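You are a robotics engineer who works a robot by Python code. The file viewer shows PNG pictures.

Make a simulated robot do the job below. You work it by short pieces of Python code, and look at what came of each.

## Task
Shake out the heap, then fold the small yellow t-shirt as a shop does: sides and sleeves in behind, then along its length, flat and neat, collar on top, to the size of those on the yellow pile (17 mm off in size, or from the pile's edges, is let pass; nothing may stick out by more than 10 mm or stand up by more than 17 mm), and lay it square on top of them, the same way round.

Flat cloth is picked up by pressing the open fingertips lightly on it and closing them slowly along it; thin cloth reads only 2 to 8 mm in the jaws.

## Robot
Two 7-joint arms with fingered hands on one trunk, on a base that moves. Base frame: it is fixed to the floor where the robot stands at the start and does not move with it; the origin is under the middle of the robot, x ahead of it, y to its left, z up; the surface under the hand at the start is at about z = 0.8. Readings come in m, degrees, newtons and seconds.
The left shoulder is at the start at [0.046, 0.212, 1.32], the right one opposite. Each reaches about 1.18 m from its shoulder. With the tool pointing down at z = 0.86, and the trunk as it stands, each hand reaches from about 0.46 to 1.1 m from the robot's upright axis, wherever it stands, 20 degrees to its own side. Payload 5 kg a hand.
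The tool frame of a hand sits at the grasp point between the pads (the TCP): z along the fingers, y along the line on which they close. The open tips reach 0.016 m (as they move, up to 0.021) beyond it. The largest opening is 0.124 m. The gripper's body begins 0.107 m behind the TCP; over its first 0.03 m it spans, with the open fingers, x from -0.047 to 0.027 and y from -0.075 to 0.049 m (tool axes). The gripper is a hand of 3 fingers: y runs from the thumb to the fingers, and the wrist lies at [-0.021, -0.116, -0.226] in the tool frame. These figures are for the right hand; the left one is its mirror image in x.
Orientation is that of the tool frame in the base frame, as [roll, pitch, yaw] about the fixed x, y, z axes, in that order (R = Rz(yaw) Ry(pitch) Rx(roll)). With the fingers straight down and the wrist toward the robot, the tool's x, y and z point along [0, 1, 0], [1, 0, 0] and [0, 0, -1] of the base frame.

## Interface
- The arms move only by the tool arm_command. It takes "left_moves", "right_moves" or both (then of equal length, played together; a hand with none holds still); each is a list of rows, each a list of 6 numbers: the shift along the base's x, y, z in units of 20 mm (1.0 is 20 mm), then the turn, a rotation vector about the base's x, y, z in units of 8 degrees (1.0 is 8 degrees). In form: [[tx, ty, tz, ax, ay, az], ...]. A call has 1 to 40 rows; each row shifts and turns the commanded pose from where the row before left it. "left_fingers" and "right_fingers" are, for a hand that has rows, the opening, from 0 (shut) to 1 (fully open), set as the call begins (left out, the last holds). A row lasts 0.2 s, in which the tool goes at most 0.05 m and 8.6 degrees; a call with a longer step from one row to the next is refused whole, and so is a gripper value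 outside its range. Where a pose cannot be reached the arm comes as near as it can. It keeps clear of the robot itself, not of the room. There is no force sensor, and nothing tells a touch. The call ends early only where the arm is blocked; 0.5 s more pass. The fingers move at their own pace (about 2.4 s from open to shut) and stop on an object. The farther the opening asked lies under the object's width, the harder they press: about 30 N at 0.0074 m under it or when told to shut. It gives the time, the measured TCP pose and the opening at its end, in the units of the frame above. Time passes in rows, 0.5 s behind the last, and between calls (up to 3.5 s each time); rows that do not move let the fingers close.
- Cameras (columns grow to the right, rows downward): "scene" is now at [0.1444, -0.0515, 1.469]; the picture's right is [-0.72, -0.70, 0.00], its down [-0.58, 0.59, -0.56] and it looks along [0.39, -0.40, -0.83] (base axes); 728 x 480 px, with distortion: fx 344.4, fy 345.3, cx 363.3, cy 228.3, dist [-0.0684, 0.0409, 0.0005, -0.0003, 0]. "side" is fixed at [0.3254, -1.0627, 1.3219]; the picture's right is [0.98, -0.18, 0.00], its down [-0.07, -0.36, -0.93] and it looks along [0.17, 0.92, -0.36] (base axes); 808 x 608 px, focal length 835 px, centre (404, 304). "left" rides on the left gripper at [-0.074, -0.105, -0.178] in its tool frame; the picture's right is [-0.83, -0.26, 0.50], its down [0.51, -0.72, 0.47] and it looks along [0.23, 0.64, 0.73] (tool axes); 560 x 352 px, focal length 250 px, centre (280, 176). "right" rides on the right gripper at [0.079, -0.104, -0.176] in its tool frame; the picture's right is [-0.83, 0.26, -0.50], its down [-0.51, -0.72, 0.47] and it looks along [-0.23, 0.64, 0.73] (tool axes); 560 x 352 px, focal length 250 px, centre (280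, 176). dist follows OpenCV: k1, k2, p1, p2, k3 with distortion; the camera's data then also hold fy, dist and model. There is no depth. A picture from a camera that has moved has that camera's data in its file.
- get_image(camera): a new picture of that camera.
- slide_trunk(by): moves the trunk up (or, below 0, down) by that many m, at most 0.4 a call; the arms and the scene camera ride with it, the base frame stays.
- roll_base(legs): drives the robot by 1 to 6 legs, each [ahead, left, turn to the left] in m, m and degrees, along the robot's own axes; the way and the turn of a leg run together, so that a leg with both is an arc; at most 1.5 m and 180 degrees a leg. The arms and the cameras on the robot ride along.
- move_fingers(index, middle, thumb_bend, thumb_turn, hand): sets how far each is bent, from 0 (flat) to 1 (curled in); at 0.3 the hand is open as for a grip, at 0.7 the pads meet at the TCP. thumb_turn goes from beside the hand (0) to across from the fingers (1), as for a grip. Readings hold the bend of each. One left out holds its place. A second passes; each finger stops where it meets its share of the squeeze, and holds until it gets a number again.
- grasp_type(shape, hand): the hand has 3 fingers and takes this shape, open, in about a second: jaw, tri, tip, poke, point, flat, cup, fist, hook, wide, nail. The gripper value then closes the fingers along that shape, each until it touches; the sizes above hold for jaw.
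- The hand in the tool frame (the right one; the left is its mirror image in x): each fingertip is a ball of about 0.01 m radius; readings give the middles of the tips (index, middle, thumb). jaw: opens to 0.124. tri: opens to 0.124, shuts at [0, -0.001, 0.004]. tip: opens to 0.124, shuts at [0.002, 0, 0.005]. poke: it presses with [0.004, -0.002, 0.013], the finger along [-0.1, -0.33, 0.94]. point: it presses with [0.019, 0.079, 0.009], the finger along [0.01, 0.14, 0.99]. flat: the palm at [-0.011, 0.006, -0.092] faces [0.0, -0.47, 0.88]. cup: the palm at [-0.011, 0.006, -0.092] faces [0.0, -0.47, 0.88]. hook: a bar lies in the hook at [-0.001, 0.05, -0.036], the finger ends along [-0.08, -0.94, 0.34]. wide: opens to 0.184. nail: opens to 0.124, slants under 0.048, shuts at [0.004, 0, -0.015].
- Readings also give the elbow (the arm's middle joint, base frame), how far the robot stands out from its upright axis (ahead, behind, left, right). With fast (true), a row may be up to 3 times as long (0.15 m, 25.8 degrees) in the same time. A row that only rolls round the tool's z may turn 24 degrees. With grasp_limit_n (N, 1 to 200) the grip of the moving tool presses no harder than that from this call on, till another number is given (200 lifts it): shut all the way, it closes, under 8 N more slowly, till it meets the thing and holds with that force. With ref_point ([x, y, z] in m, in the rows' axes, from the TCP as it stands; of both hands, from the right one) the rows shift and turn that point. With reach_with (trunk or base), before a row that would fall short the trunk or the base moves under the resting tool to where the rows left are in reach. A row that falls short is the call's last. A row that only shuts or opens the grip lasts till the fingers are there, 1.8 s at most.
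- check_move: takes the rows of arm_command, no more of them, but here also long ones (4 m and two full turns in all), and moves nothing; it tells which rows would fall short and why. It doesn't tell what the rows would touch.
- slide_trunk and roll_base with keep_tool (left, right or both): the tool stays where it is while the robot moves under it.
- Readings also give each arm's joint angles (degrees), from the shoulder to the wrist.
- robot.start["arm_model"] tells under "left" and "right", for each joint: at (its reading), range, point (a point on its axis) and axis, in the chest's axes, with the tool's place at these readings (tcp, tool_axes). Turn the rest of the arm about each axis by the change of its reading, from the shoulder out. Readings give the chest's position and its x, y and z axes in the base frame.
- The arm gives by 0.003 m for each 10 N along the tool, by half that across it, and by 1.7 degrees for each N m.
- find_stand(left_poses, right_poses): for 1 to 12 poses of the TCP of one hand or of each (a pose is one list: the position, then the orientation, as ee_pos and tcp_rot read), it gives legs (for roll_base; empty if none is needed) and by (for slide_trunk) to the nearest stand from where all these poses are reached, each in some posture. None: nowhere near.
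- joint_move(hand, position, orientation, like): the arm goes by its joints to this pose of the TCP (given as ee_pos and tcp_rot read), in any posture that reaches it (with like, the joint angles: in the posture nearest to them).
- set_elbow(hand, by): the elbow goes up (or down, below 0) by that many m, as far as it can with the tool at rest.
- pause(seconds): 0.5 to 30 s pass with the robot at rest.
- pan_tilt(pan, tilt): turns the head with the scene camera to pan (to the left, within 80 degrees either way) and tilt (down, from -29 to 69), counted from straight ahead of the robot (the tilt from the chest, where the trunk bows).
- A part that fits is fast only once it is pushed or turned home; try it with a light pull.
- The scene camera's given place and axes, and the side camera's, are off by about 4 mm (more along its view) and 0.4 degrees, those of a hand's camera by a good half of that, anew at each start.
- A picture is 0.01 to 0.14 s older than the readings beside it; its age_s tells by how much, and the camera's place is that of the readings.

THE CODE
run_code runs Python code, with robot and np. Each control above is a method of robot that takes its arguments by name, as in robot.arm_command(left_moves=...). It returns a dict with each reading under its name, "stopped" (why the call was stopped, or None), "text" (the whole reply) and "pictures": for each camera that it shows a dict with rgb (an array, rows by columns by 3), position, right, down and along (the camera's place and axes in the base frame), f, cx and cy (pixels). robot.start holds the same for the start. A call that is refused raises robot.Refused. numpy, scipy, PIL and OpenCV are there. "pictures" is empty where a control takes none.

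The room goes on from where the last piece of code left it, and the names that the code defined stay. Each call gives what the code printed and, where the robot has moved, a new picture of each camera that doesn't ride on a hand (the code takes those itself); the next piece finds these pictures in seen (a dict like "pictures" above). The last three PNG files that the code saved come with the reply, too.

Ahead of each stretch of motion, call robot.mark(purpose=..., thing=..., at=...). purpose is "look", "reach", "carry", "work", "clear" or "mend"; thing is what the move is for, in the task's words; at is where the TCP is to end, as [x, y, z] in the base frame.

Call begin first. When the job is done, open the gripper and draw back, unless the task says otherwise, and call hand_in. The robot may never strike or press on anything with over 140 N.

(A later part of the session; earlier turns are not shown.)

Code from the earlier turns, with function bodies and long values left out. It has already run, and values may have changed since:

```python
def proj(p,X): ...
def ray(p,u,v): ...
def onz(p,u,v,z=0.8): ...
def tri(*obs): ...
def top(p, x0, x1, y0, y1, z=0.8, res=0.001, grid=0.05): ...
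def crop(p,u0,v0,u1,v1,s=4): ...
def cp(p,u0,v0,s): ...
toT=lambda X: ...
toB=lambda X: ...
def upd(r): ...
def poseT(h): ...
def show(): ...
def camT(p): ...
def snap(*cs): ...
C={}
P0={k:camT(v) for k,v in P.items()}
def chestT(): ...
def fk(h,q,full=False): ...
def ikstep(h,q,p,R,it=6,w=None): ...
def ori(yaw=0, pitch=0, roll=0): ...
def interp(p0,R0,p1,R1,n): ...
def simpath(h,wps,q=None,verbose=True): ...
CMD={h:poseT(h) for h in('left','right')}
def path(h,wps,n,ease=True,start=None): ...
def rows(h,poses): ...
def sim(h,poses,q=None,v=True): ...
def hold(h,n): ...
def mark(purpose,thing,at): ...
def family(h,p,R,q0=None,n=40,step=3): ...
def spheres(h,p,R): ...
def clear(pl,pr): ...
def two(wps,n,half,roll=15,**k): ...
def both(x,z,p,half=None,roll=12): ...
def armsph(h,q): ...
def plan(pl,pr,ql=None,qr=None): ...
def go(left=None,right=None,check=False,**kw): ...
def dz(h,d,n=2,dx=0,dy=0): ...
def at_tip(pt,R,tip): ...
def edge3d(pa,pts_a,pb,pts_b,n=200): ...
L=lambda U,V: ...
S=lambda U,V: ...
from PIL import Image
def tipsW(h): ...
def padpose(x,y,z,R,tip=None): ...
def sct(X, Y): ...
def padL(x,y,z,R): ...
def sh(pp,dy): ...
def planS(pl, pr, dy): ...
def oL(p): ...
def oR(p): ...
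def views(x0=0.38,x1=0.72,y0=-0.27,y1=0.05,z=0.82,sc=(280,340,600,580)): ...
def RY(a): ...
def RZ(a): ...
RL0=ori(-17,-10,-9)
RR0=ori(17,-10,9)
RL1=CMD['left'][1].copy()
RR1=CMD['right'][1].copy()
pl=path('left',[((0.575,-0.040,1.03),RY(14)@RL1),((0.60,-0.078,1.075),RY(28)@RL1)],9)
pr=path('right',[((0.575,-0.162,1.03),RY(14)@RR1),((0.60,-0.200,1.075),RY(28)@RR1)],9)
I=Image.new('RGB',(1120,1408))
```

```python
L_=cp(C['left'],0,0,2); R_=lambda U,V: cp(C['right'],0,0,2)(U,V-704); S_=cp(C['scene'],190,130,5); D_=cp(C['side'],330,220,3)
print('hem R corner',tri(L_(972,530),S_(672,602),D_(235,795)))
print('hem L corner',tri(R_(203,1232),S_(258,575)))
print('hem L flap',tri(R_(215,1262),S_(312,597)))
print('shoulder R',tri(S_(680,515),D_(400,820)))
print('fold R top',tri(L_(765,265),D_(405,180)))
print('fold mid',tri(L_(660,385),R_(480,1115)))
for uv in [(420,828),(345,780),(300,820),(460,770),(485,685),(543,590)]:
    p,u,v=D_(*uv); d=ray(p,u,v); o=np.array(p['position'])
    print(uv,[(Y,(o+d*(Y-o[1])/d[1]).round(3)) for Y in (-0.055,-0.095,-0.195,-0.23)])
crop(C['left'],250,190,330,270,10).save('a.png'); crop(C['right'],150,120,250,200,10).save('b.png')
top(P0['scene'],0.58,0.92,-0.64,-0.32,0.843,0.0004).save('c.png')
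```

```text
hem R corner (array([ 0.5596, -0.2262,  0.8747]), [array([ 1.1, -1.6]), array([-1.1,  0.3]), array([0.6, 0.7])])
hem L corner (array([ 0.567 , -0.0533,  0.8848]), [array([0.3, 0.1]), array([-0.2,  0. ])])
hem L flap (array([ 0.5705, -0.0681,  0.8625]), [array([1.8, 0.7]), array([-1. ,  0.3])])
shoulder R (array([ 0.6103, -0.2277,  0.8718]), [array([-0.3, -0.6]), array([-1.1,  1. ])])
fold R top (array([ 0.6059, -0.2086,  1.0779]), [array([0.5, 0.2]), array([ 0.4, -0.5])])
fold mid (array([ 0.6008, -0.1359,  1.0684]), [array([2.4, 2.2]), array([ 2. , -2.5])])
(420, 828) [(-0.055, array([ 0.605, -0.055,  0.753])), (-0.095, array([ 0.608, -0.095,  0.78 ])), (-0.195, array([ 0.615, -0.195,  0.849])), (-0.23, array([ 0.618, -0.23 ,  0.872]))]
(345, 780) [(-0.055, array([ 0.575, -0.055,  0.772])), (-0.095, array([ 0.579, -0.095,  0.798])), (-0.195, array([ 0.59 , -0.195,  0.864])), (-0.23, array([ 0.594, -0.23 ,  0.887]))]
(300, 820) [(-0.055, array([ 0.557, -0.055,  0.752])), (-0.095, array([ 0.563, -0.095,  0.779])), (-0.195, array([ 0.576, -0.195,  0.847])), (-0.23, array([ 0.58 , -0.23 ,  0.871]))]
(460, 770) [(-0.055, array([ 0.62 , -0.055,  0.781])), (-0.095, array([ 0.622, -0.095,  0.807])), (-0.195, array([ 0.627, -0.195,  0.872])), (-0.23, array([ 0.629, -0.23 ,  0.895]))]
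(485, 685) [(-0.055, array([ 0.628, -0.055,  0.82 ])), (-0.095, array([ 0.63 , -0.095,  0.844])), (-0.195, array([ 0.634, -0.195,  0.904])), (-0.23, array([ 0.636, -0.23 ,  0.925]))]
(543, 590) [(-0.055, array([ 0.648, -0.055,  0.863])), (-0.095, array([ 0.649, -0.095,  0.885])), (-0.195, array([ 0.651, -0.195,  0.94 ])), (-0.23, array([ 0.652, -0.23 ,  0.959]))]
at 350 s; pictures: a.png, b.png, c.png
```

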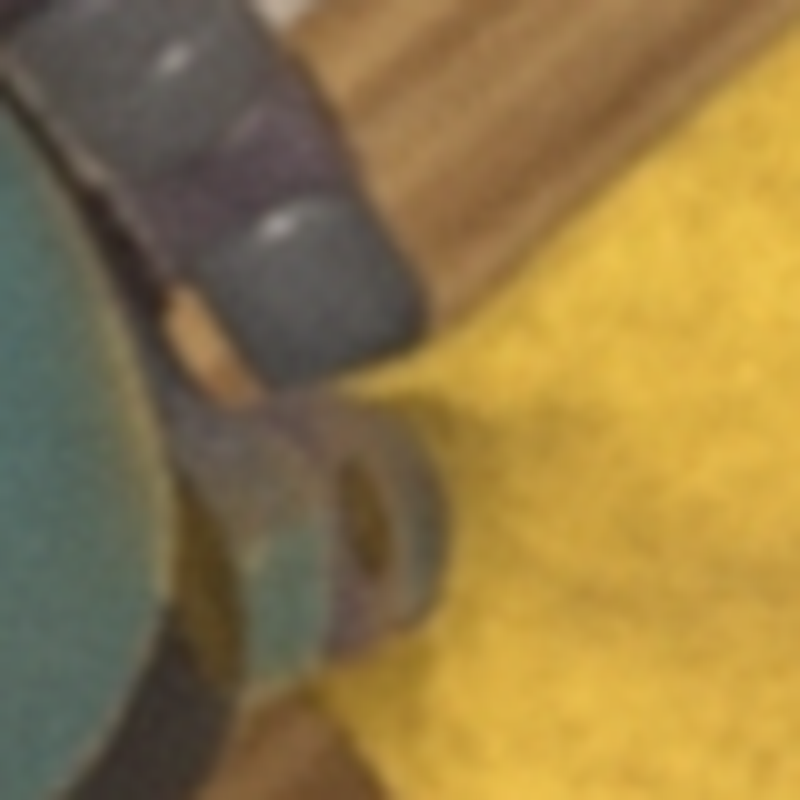

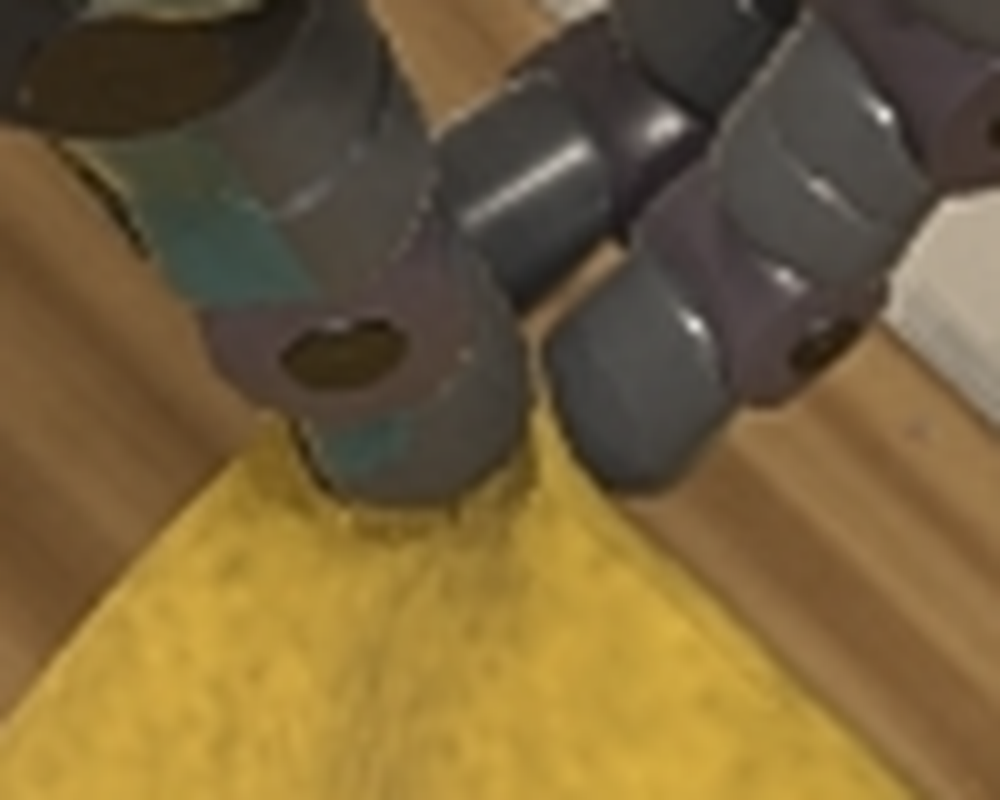

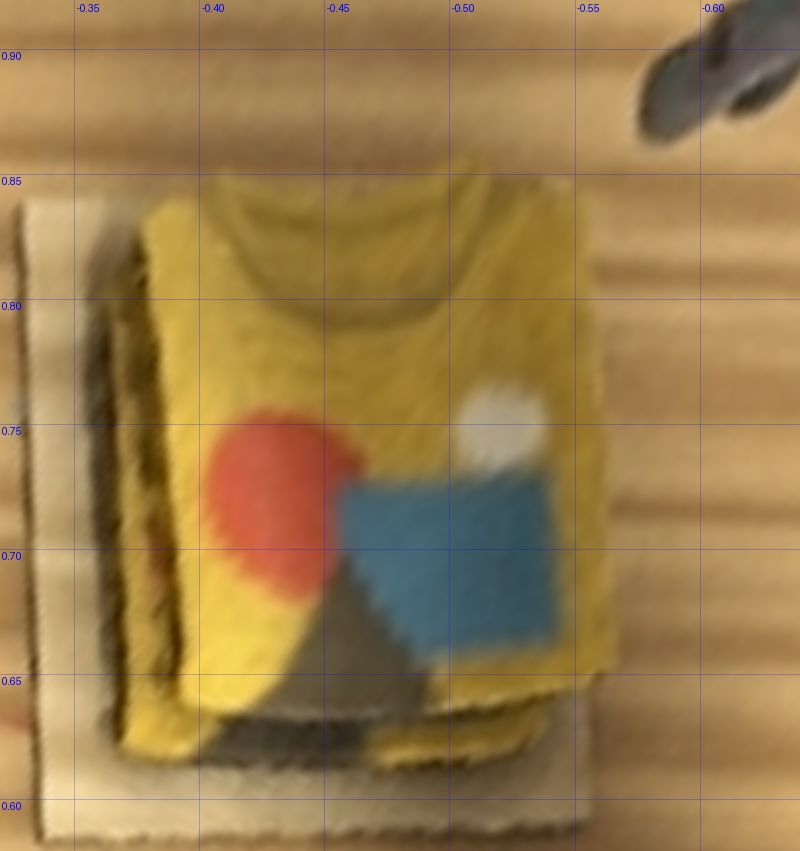

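```python
top(C['scene'],0.58,0.92,-0.64,-0.32,0.843,0.0004).save('a.png')
top(C['left'],0.58,0.92,-0.64,-0.32,0.843,0.0004).save('b.png')
top(C['right'],0.58,0.92,-0.64,-0.32,0.843,0.0004).save('c.png')
print(C['scene']['position'],P0['scene']['position'],C['left']['position'],C['right']['position'])
```

```text
[ 0.1495 -0.3111  1.4739] [0.1533 0.0005 1.469 ] [ 0.4266 -0.0999  1.2148] [ 0.4227 -0.1619  1.2169]
at 350 s; pictures: a.png, b.png, c.png
```

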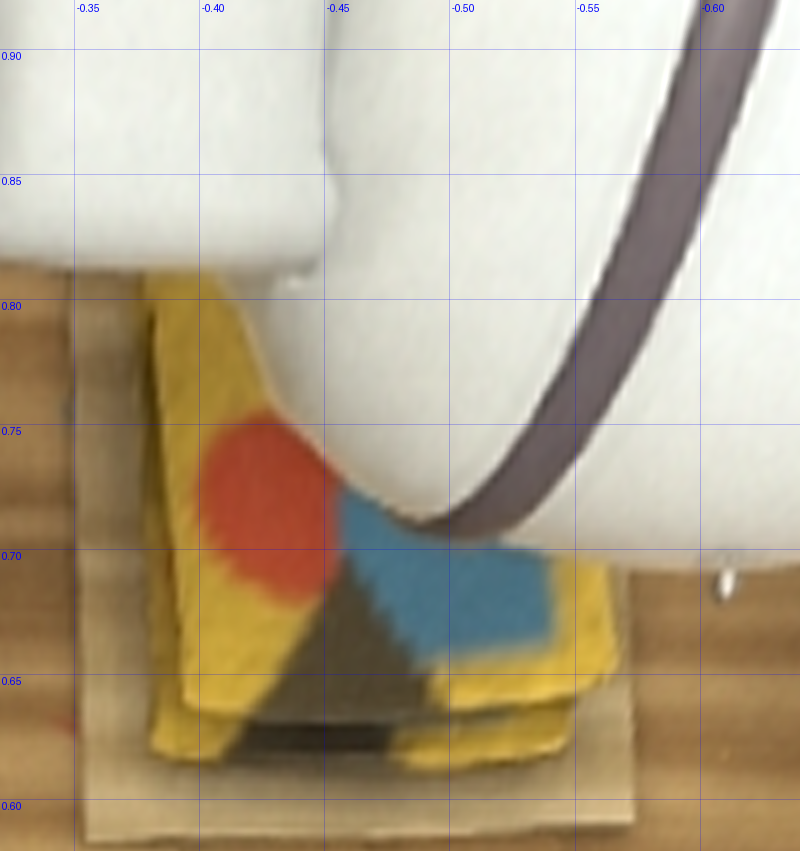

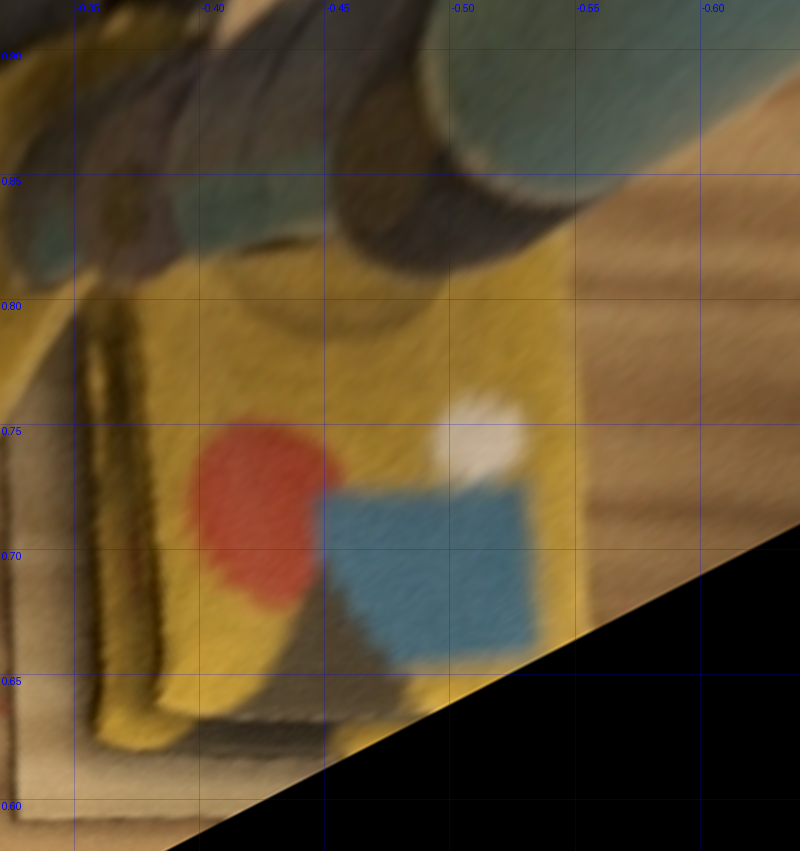

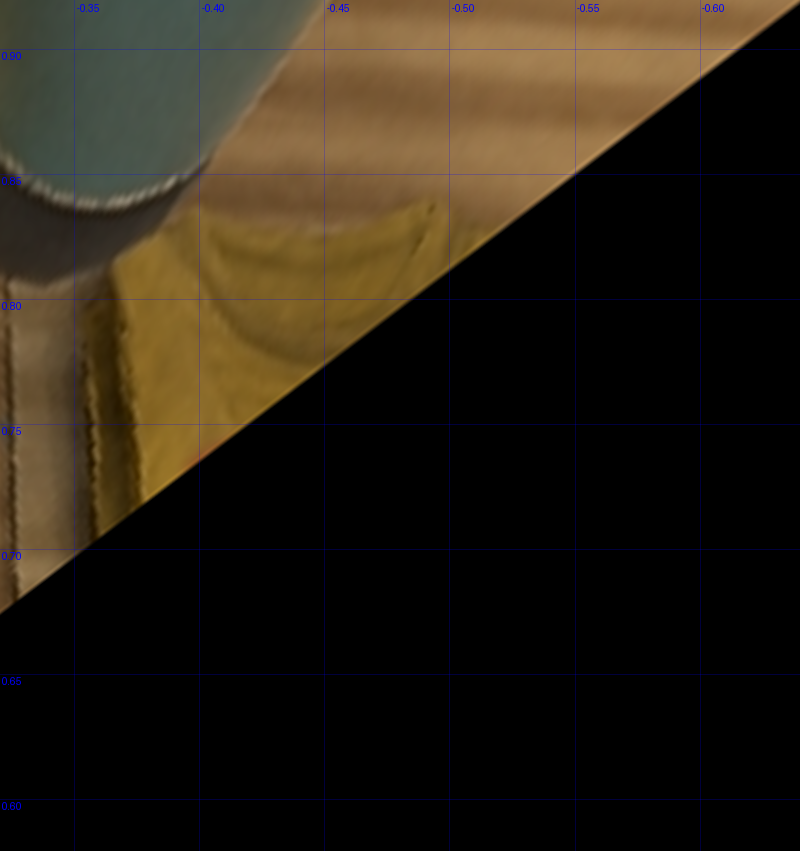

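```python
AP=3.7; e1=np.array([np.cos(np.radians(AP)),np.sin(np.radians(AP)),0]); e2=np.array([-e1[1],e1[0],0]); NP=np.array([0.634,-0.477,0])
def pp(h,s,z,a,th,t=0.002):
    sg=1 if h=='left' else -1
    ex=0.007*np.array([-np.sin(np.radians(th)),0,np.cos(np.radians(th))]) if h=='left' else np.zeros(3)
    return (NP+s*e1+(t+sg*0.0605)*e2+[0,0,z]+ex, RZ(AP)@RY(a)@(RL1 if h=='left' else RR1))
def carry(h):
    p0=CMD[h][0]; R=RL1 if h=='left' else RR1
    a=path(h,[(p0+[0.15,-0.16,0.012],RZ(2)@RY(28)@R),pp(h,0.235,1.083,28,0,0.03),pp(h,0.262,1.066,28,0)],19)
    b=path(h,[pp(h,0.245,1.043,29,0),pp(h,0.195,1.036,32,10),pp(h,0.157,1.018,37,20),pp(h,0.122,0.993,43,35),pp(h,0.069,0.943,53,55),pp(h,0.037,0.905,60,70)],20,start=a[-1])
    return a+b
pl=carry('left'); pr=carry('right')
ql,qr=plan(pl,pr)
plan([pp('left',0.005,0.872,66,85)]*3,[pp('right',0.005,0.872,66,85)]*3,ql,qr)
r=go(left=pl,right=pr,check=True); print(r['text'] if r else None)
print(np.round([np.linalg.norm(pr[i+1][0]-pr[i][0]) for i in range(len(pr)-1)],3))
```

```text
arm-arm 0.022  maxY 0.257 elbowY 0.192 table 0.076 under shelf z 1.33 err 0.0000 q6 -83 
   ql [ 30.  12. -46. 111. -46. -44.  47.] qr [ 31.  56. -42. 115. -47. -24.  87.] elbows [ 0.14 -0.03  0.86] [ 0.11 -0.91  1.05]
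arm-arm 0.022  maxY 0.030 elbowY 0.000 table 0.046 under shelf z 0.00 err 0.0000 q6 -37 
   ql [ 22.  11. -45. 108. -65. -37.  58.] qr [ 16.  48. -29. 113. -75. -19. 103.] elbows [ 0.08 -0.04  0.85] [ 0.04 -0.87  0.99]
sim left err 0.000 elbow [ 0.141 -0.025  0.86 ] maxY 0.192 minZ 0.860 q [ 30.  12. -46. 111. -46. -44.  47.] q6min -83
  max step 0.029 m 2.5 deg
sim right err 0.000 elbow [ 0.113 -0.907  1.046] maxY -0.727 minZ 1.046 q [ 31.  56. -42. 115. -47. -24.  87.] q6min -83
  max step 0.029 m 2.5 deg
every row is in reach
left fingertips at the last pose, as now bent (base frame): [[0.488, -0.624, 0.912], [0.495, -0.603, 0.912], [0.48, -0.61, 0.901]]
right fingertips at the last pose, as now bent (base frame): [[0.467, -0.722, 0.91], [0.464, -0.744, 0.912], [0.45, -0.73, 0.896]]
None
[0.017 0.02  0.022 0.024 0.026 0.027 0.028 0.029 0.029 0.029 0.029 0.028 0.026 0.024 0.021 0.019 0.017 0.014 0.009 0.011 0.01  0.012 0.015 0.017 0.016 0.017
 0.018 0.018 0.018 0.018 0.017 0.017 0.016 0.015 0.013 0.012 0.01  0.008]
at 350 s; pictures: scene, side
```

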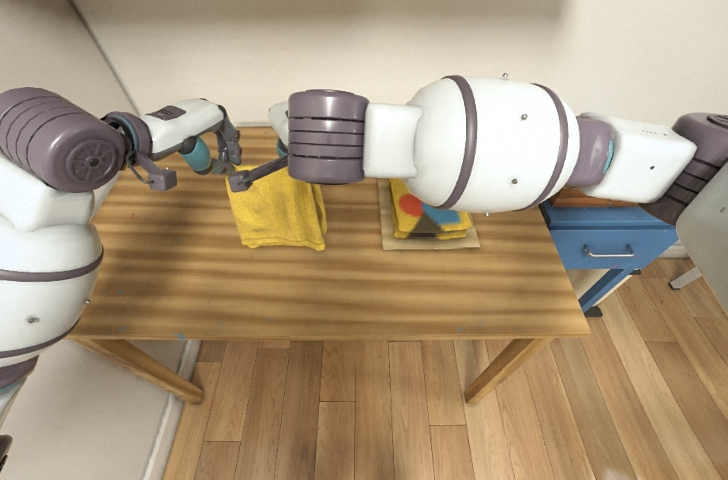

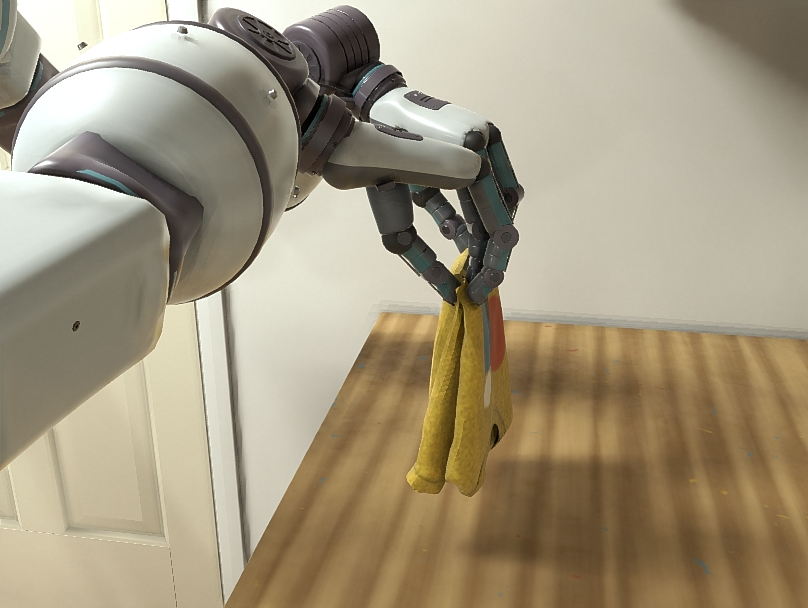

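```python
def carry(h):
    p0=CMD[h][0]; R=RL1 if h=='left' else RR1
    a=path(h,[(p0+[0.15,-0.16,0.010],RZ(2)@RY(32)@R),pp(h,0.232,1.080,35,0,0.03),pp(h,0.260,1.064,35,0)],19)
    b=path(h,[pp(h,0.245,1.044,35,0),pp(h,0.205,1.037,36,8)],7,start=a[-1])
    return a+b
pl=carry('left'); pr=carry('right')
plan(pl,pr)
mark('carry','small yellow t-shirt',pr[-1][0])
r=go(left=pl,right=pr)
snap('scene','side','left','right')
crop(C['scene'],340,100,540,270,5).save('b.png')
print(tipsW('left'),tipsW('right'))
I=Image.new('RGB',(1120,1408))
I.paste(crop(C['left'],0,0,560,352,2),(0,0)); I.paste(crop(C['right'],0,0,560,352,2),(0,704)); I.save('c.png')
```

```text
arm-arm 0.022  maxY 0.257 elbowY 0.192 table 0.116 under shelf z 1.29 err 0.0000 q6 -83 
   ql [ 59.   5. -36.  96.   2. -68.  24.] qr [ 90.  54. -80.  99.  38. -32.  43.] elbows [ 0.36 -0.08  0.98] [ 0.32 -0.89  1.23]
left meas-cmd mm [ 1.  -0.7 -1.1] deg [ 0.1 -0.2  0. ] tips [[-0.0052, 0.0123, 0.0043], [0.0153, 0.0061, 0.0034], [0.0006, -0.0067, 0.0014]] bend [0.69, 0.71, 0.7, 1.0]
right meas-cmd mm [ 0.7  0.3 -1. ] deg [ 0.   0.5 -0.1] tips [[0.0124, 0.0114, 0.0044], [-0.0159, 0.0073, 0.0028], [0.0031, -0.0067, 0.0015]] bend [0.69, 0.71, 0.7, 1.0]
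t 355.8 stopped None base [-0.1218, -0.2869, -19.8] chest [ 0.0074 -0.3111  1.3257]
left p [ 0.8345 -0.4021  1.0428] y [ 0.86 -0.27  0.44] z [ 0.44 -0.06 -0.9 ] gap 0.0034 elbow [ 0.385 -0.027  1.009] q [64.8, 11.7, -45.1, 95.7, 5.3, -67.3, 34.0]
right p [ 0.843  -0.5219  1.036 ] y [0.82 0.37 0.43] z [ 0.42  0.12 -0.9 ] gap 0.0018 elbow [ 0.32  -0.89   1.226] q [89.9, 54.3, -80.0, 98.7, 38.3, -32.1, 42.7]
[[ 0.8456 -0.4106  1.044 ]
 [ 0.8453 -0.3892  1.0434]
 [ 0.8296 -0.3998  1.0386]] [[ 0.8494 -0.5057  1.0362]
 [ 0.8564 -0.5334  1.0375]
 [ 0.8369 -0.5214  1.0316]]
at 357 s; pictures: scene, side, b.png, c.png
```

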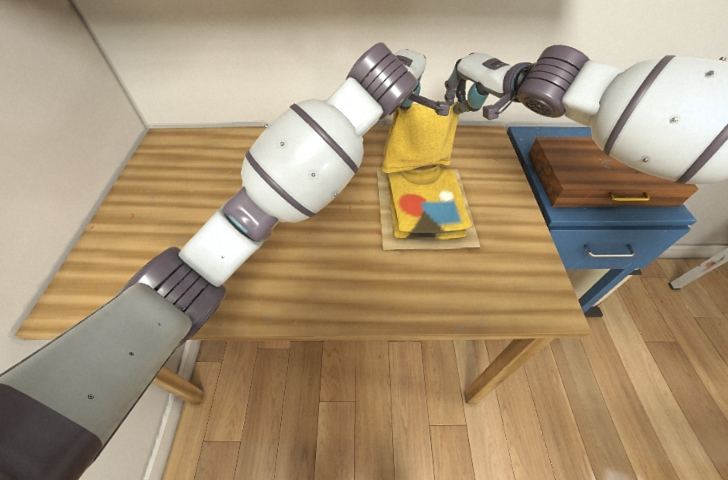

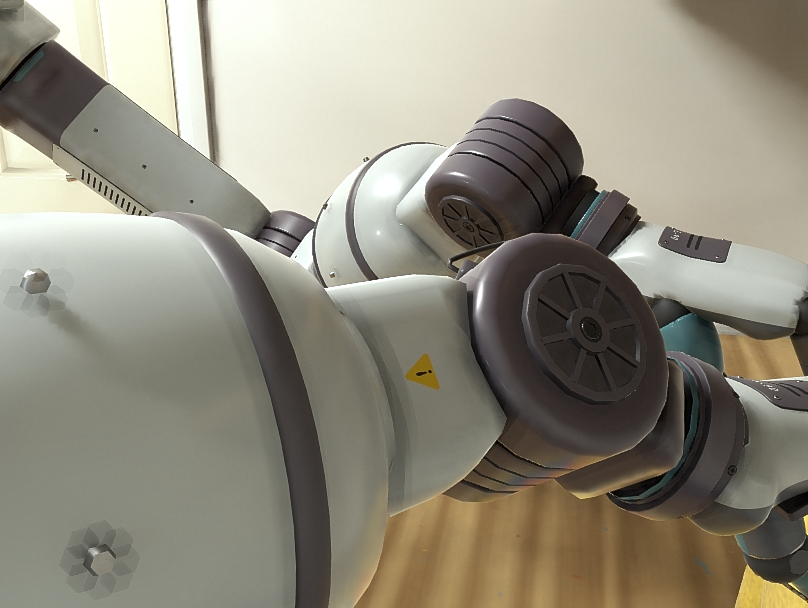

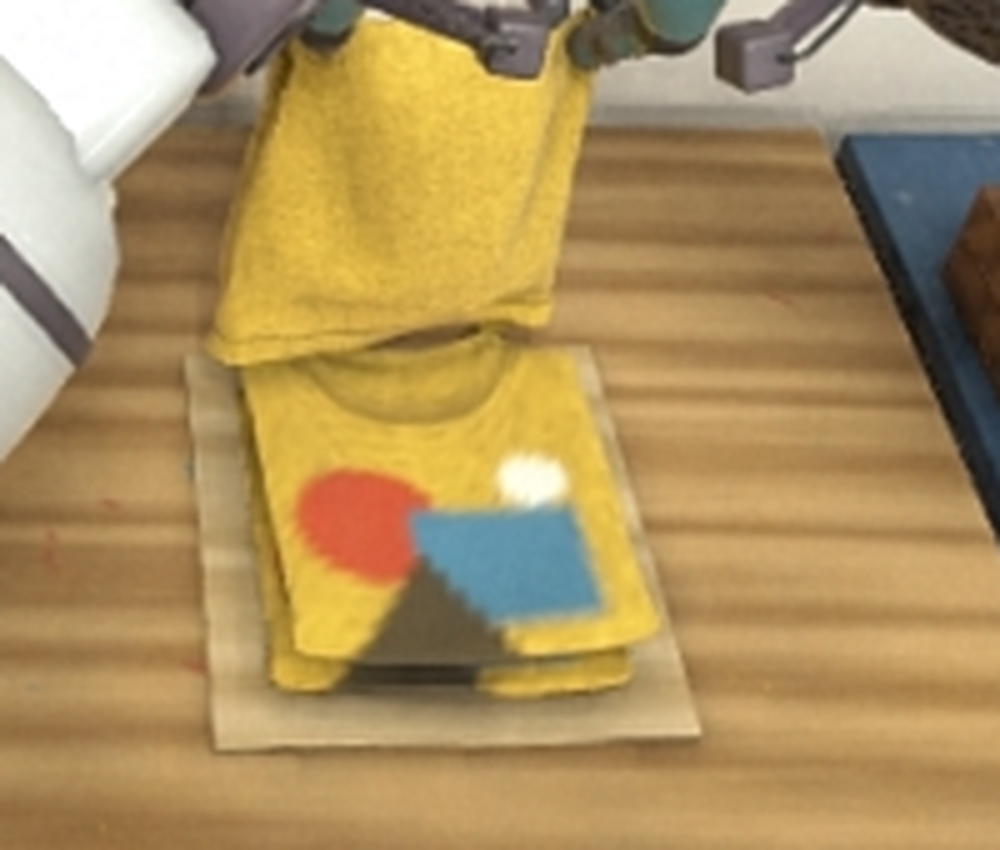

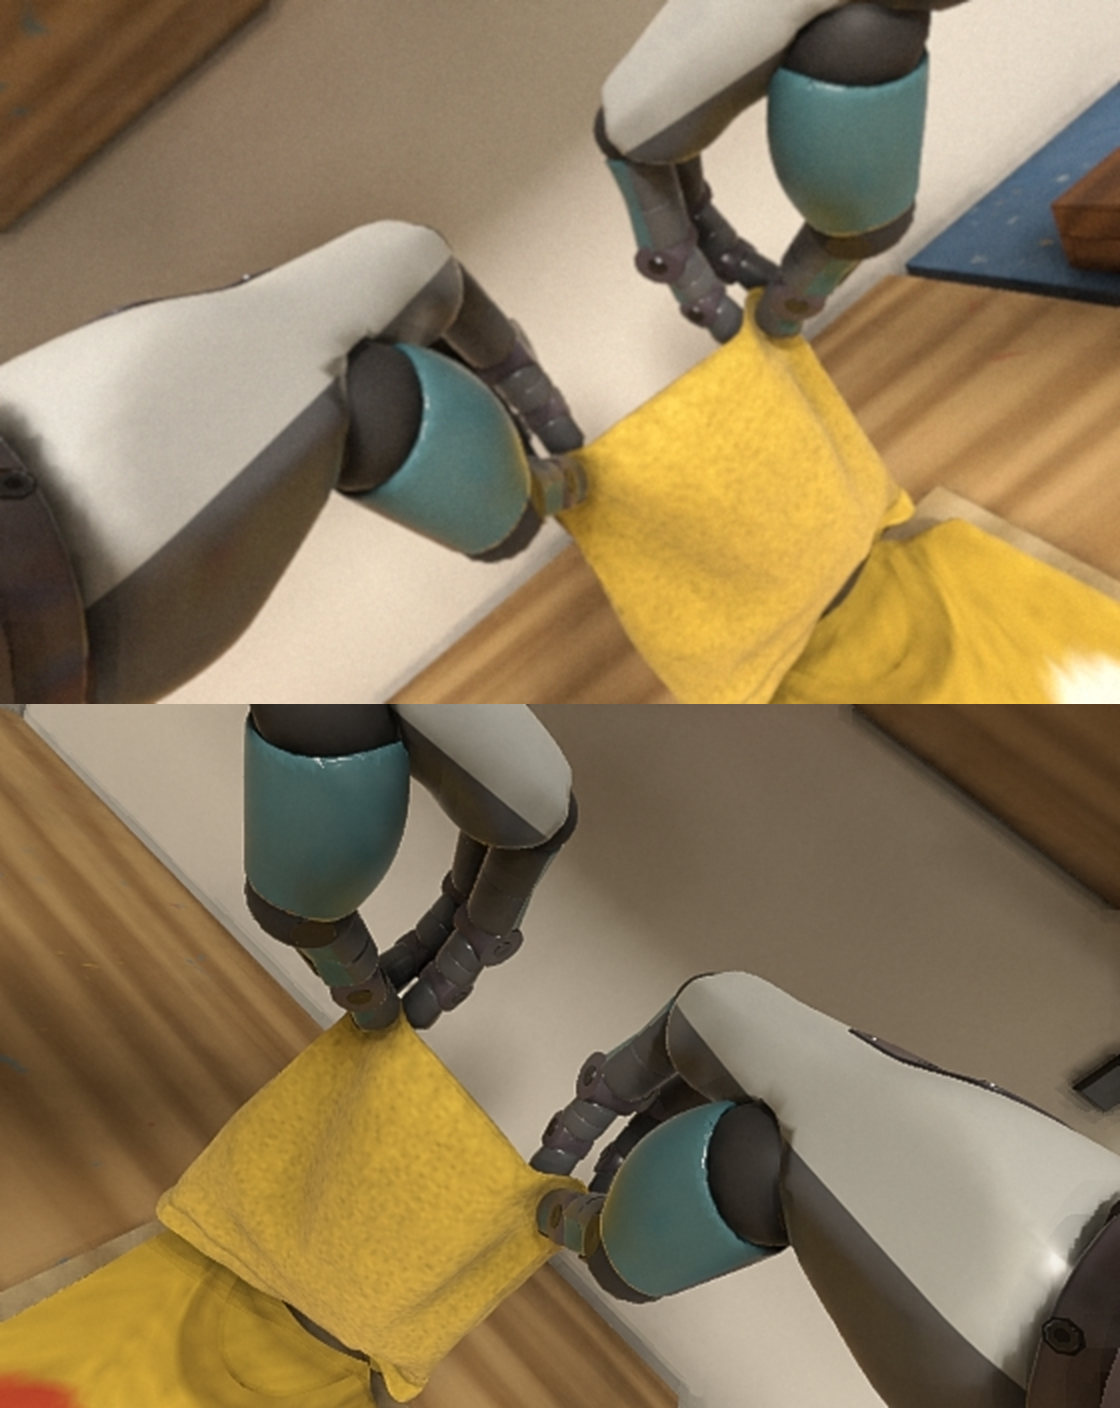

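```python
L_=cp(C['left'],0,0,2); R_=lambda U,V: cp(C['right'],0,0,2)(U,V-704); S_=cp(C['scene'],340,100,5)
print('hem R corner',tri(L_(912,510),S_(550,322),R_(412,1398)))
print('hem L corner',tri(R_(158,1215),S_(208,350)))
print('pile FR',tri(L_(955,520),S_(573,350)))
print('card FR',tri(L_(935,488),S_(588,347)))
print('pile collar tip R',tri(L_(885,542),S_(505,338),R_(368,1362)))
crop(C['left'],370,220,500,352,8).save('a.png'); crop(C['right'],60,230,240,352,6).save('b.png')
top(C['scene'],0.58,0.92,-0.64,-0.32,0.843,0.0004).save('c.png')
```

```text
hem R corner (array([ 0.85  , -0.5367,  0.8565]), [array([ 2.9, -4.5]), array([-2.3,  0.2]), array([-1. ,  0.9])])
hem L corner (array([ 0.8179, -0.361 ,  0.8598]), [array([ 2.1, -4.9]), array([1.2, 1.7])])
pile FR (array([ 0.831 , -0.5463,  0.8534]), [array([ 4. , -4.1]), array([-2.4,  0.3])])
card FR (array([ 0.8833, -0.5737,  0.8079]), [array([ 2.7, -3.2]), array([-2. ,  0.4])])
pile collar tip R (array([ 0.8414, -0.5084,  0.8587]), [array([ 3.7, -1.6]), array([-3.2, -1.5]), array([0.2, 5.2])])
at 357 s; pictures: a.png, b.png, c.png
```

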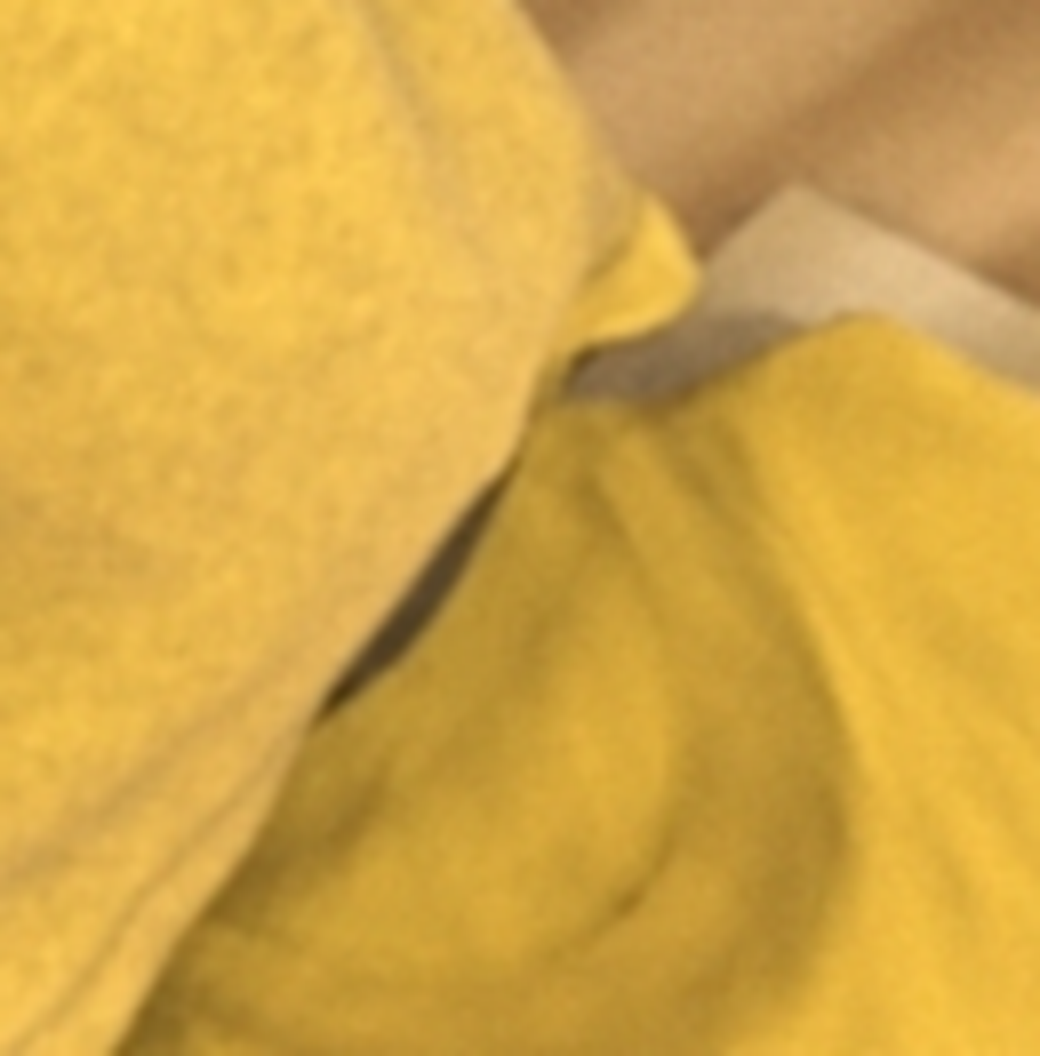

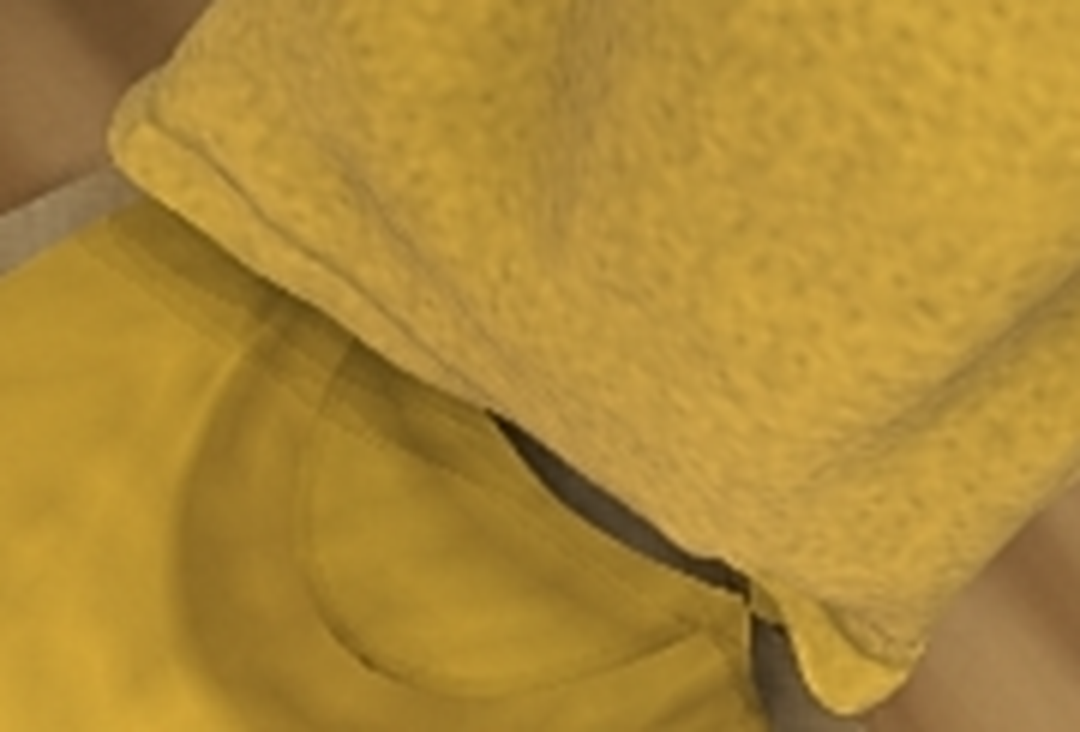

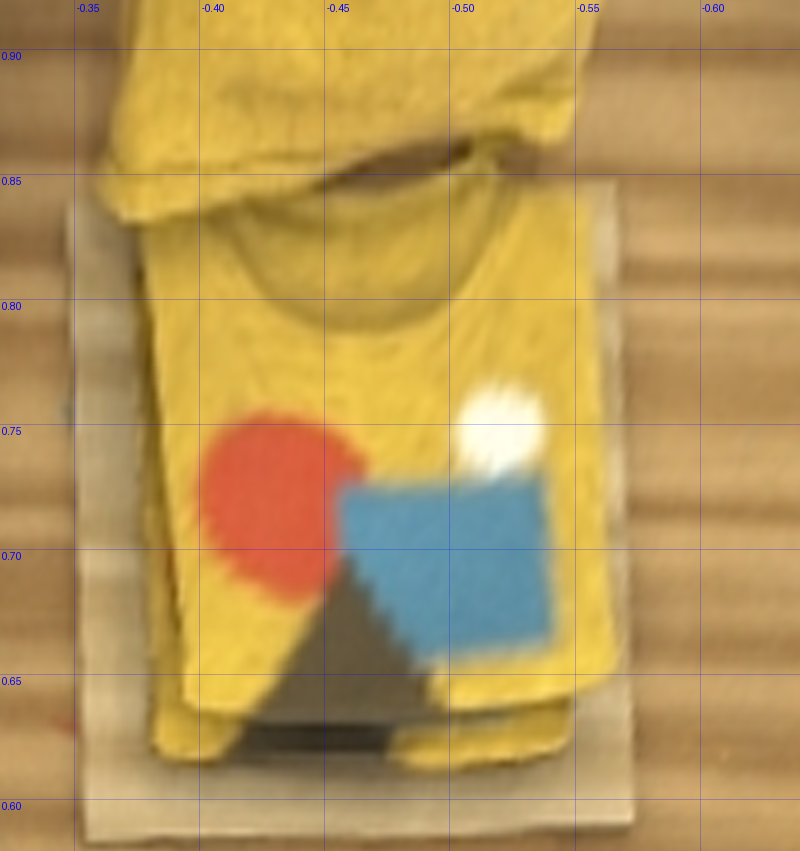

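```python
def pp(h,s,z,a,t=0.0,ds=0):
    sg=1 if h=='left' else -1
    return (NP+(s+sg*ds)*e1+(t+sg*0.0605)*e2+[0,0,z], RZ(AP)@RY(a)@(RL1 if h=='left' else RR1))
def lay(h):
    a=path(h,[pp(h,0.206,1.045,36,-0.003)],3,ease=False)
    b=path(h,[pp(h,0.165,1.029,39,-0.003),pp(h,0.125,1.000,44,-0.002),pp(h,0.071,0.948,53,0),pp(h,0.039,0.907,60,0.001)],16,start=a[-1])
    return a+b
pl=lay('left'); pr=lay('right')
plan(pl,pr)
mark('carry','small yellow t-shirt',pr[-1][0])
r=go(left=pl,right=pr)
snap('scene','side','left','right')
crop(C['scene'],340,120,540,290,5).save('b.png')
print(tipsW('left'),tipsW('right'))
I=Image.new('RGB',(1120,1408))
I.paste(crop(C['left'],0,0,560,352,2),(0,0)); I.paste(crop(C['right'],0,0,560,352,2),(0,704)); I.save('c.png')
top(C['scene'],0.58,0.92,-0.64,-0.32,0.865,0.0004).save('a.png')
```

```text
arm-arm 0.022  maxY 0.080 elbowY 0.015 table 0.074 under shelf z 1.21 err 0.0000 q6 -68 
   ql [ 37.  17. -54. 110. -45. -51.  56.] qr [ 34.  58. -45. 115. -48. -26.  90.] elbows [0.19 0.01 0.88] [ 0.12 -0.91  1.06]
left meas-cmd mm [ 0.7 -1.3 -0.1] deg [-0.  -0.3  0.2] tips [[-0.0052, 0.0123, 0.0043], [0.0153, 0.0061, 0.0034], [0.0006, -0.0067, 0.0014]] bend [0.69, 0.71, 0.7, 1.0]
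right meas-cmd mm [0.9 0.4 0. ] deg [0.  0.1 0.1] tips [[0.0124, 0.0114, 0.0044], [-0.0153, 0.0067, 0.0029], [0.0031, -0.0067, 0.0015]] bend [0.68, 0.71, 0.7, 1.0]
t 361.6 stopped None base [-0.1218, -0.2869, -19.8] chest [ 0.0068 -0.3111  1.3263]
left p [ 0.6697 -0.4145  0.9069] y [ 0.61 -0.28  0.74] z [ 0.77 -0.04 -0.64] gap 0.0034 elbow [0.195 0.014 0.886] q [37.4, 17.1, -54.4, 109.1, -46.3, -50.7, 56.3]
right p [ 0.6777 -0.5335  0.907 ] y [0.57 0.36 0.74] z [ 0.75  0.14 -0.65] gap 0.0018 elbow [ 0.121 -0.912  1.056] q [33.4, 57.4, -44.9, 114.4, -48.2, -25.5, 90.0]
[[ 0.6793 -0.4231  0.9123]
 [ 0.6792 -0.4016  0.9122]
 [ 0.6668 -0.4121  0.9011]] [[ 0.6833 -0.5173  0.9103]
 [ 0.6888 -0.5448  0.913 ]
 [ 0.6739 -0.5328  0.9005]]
at 362 s; pictures: scene, side, b.png, c.png, a.png
```

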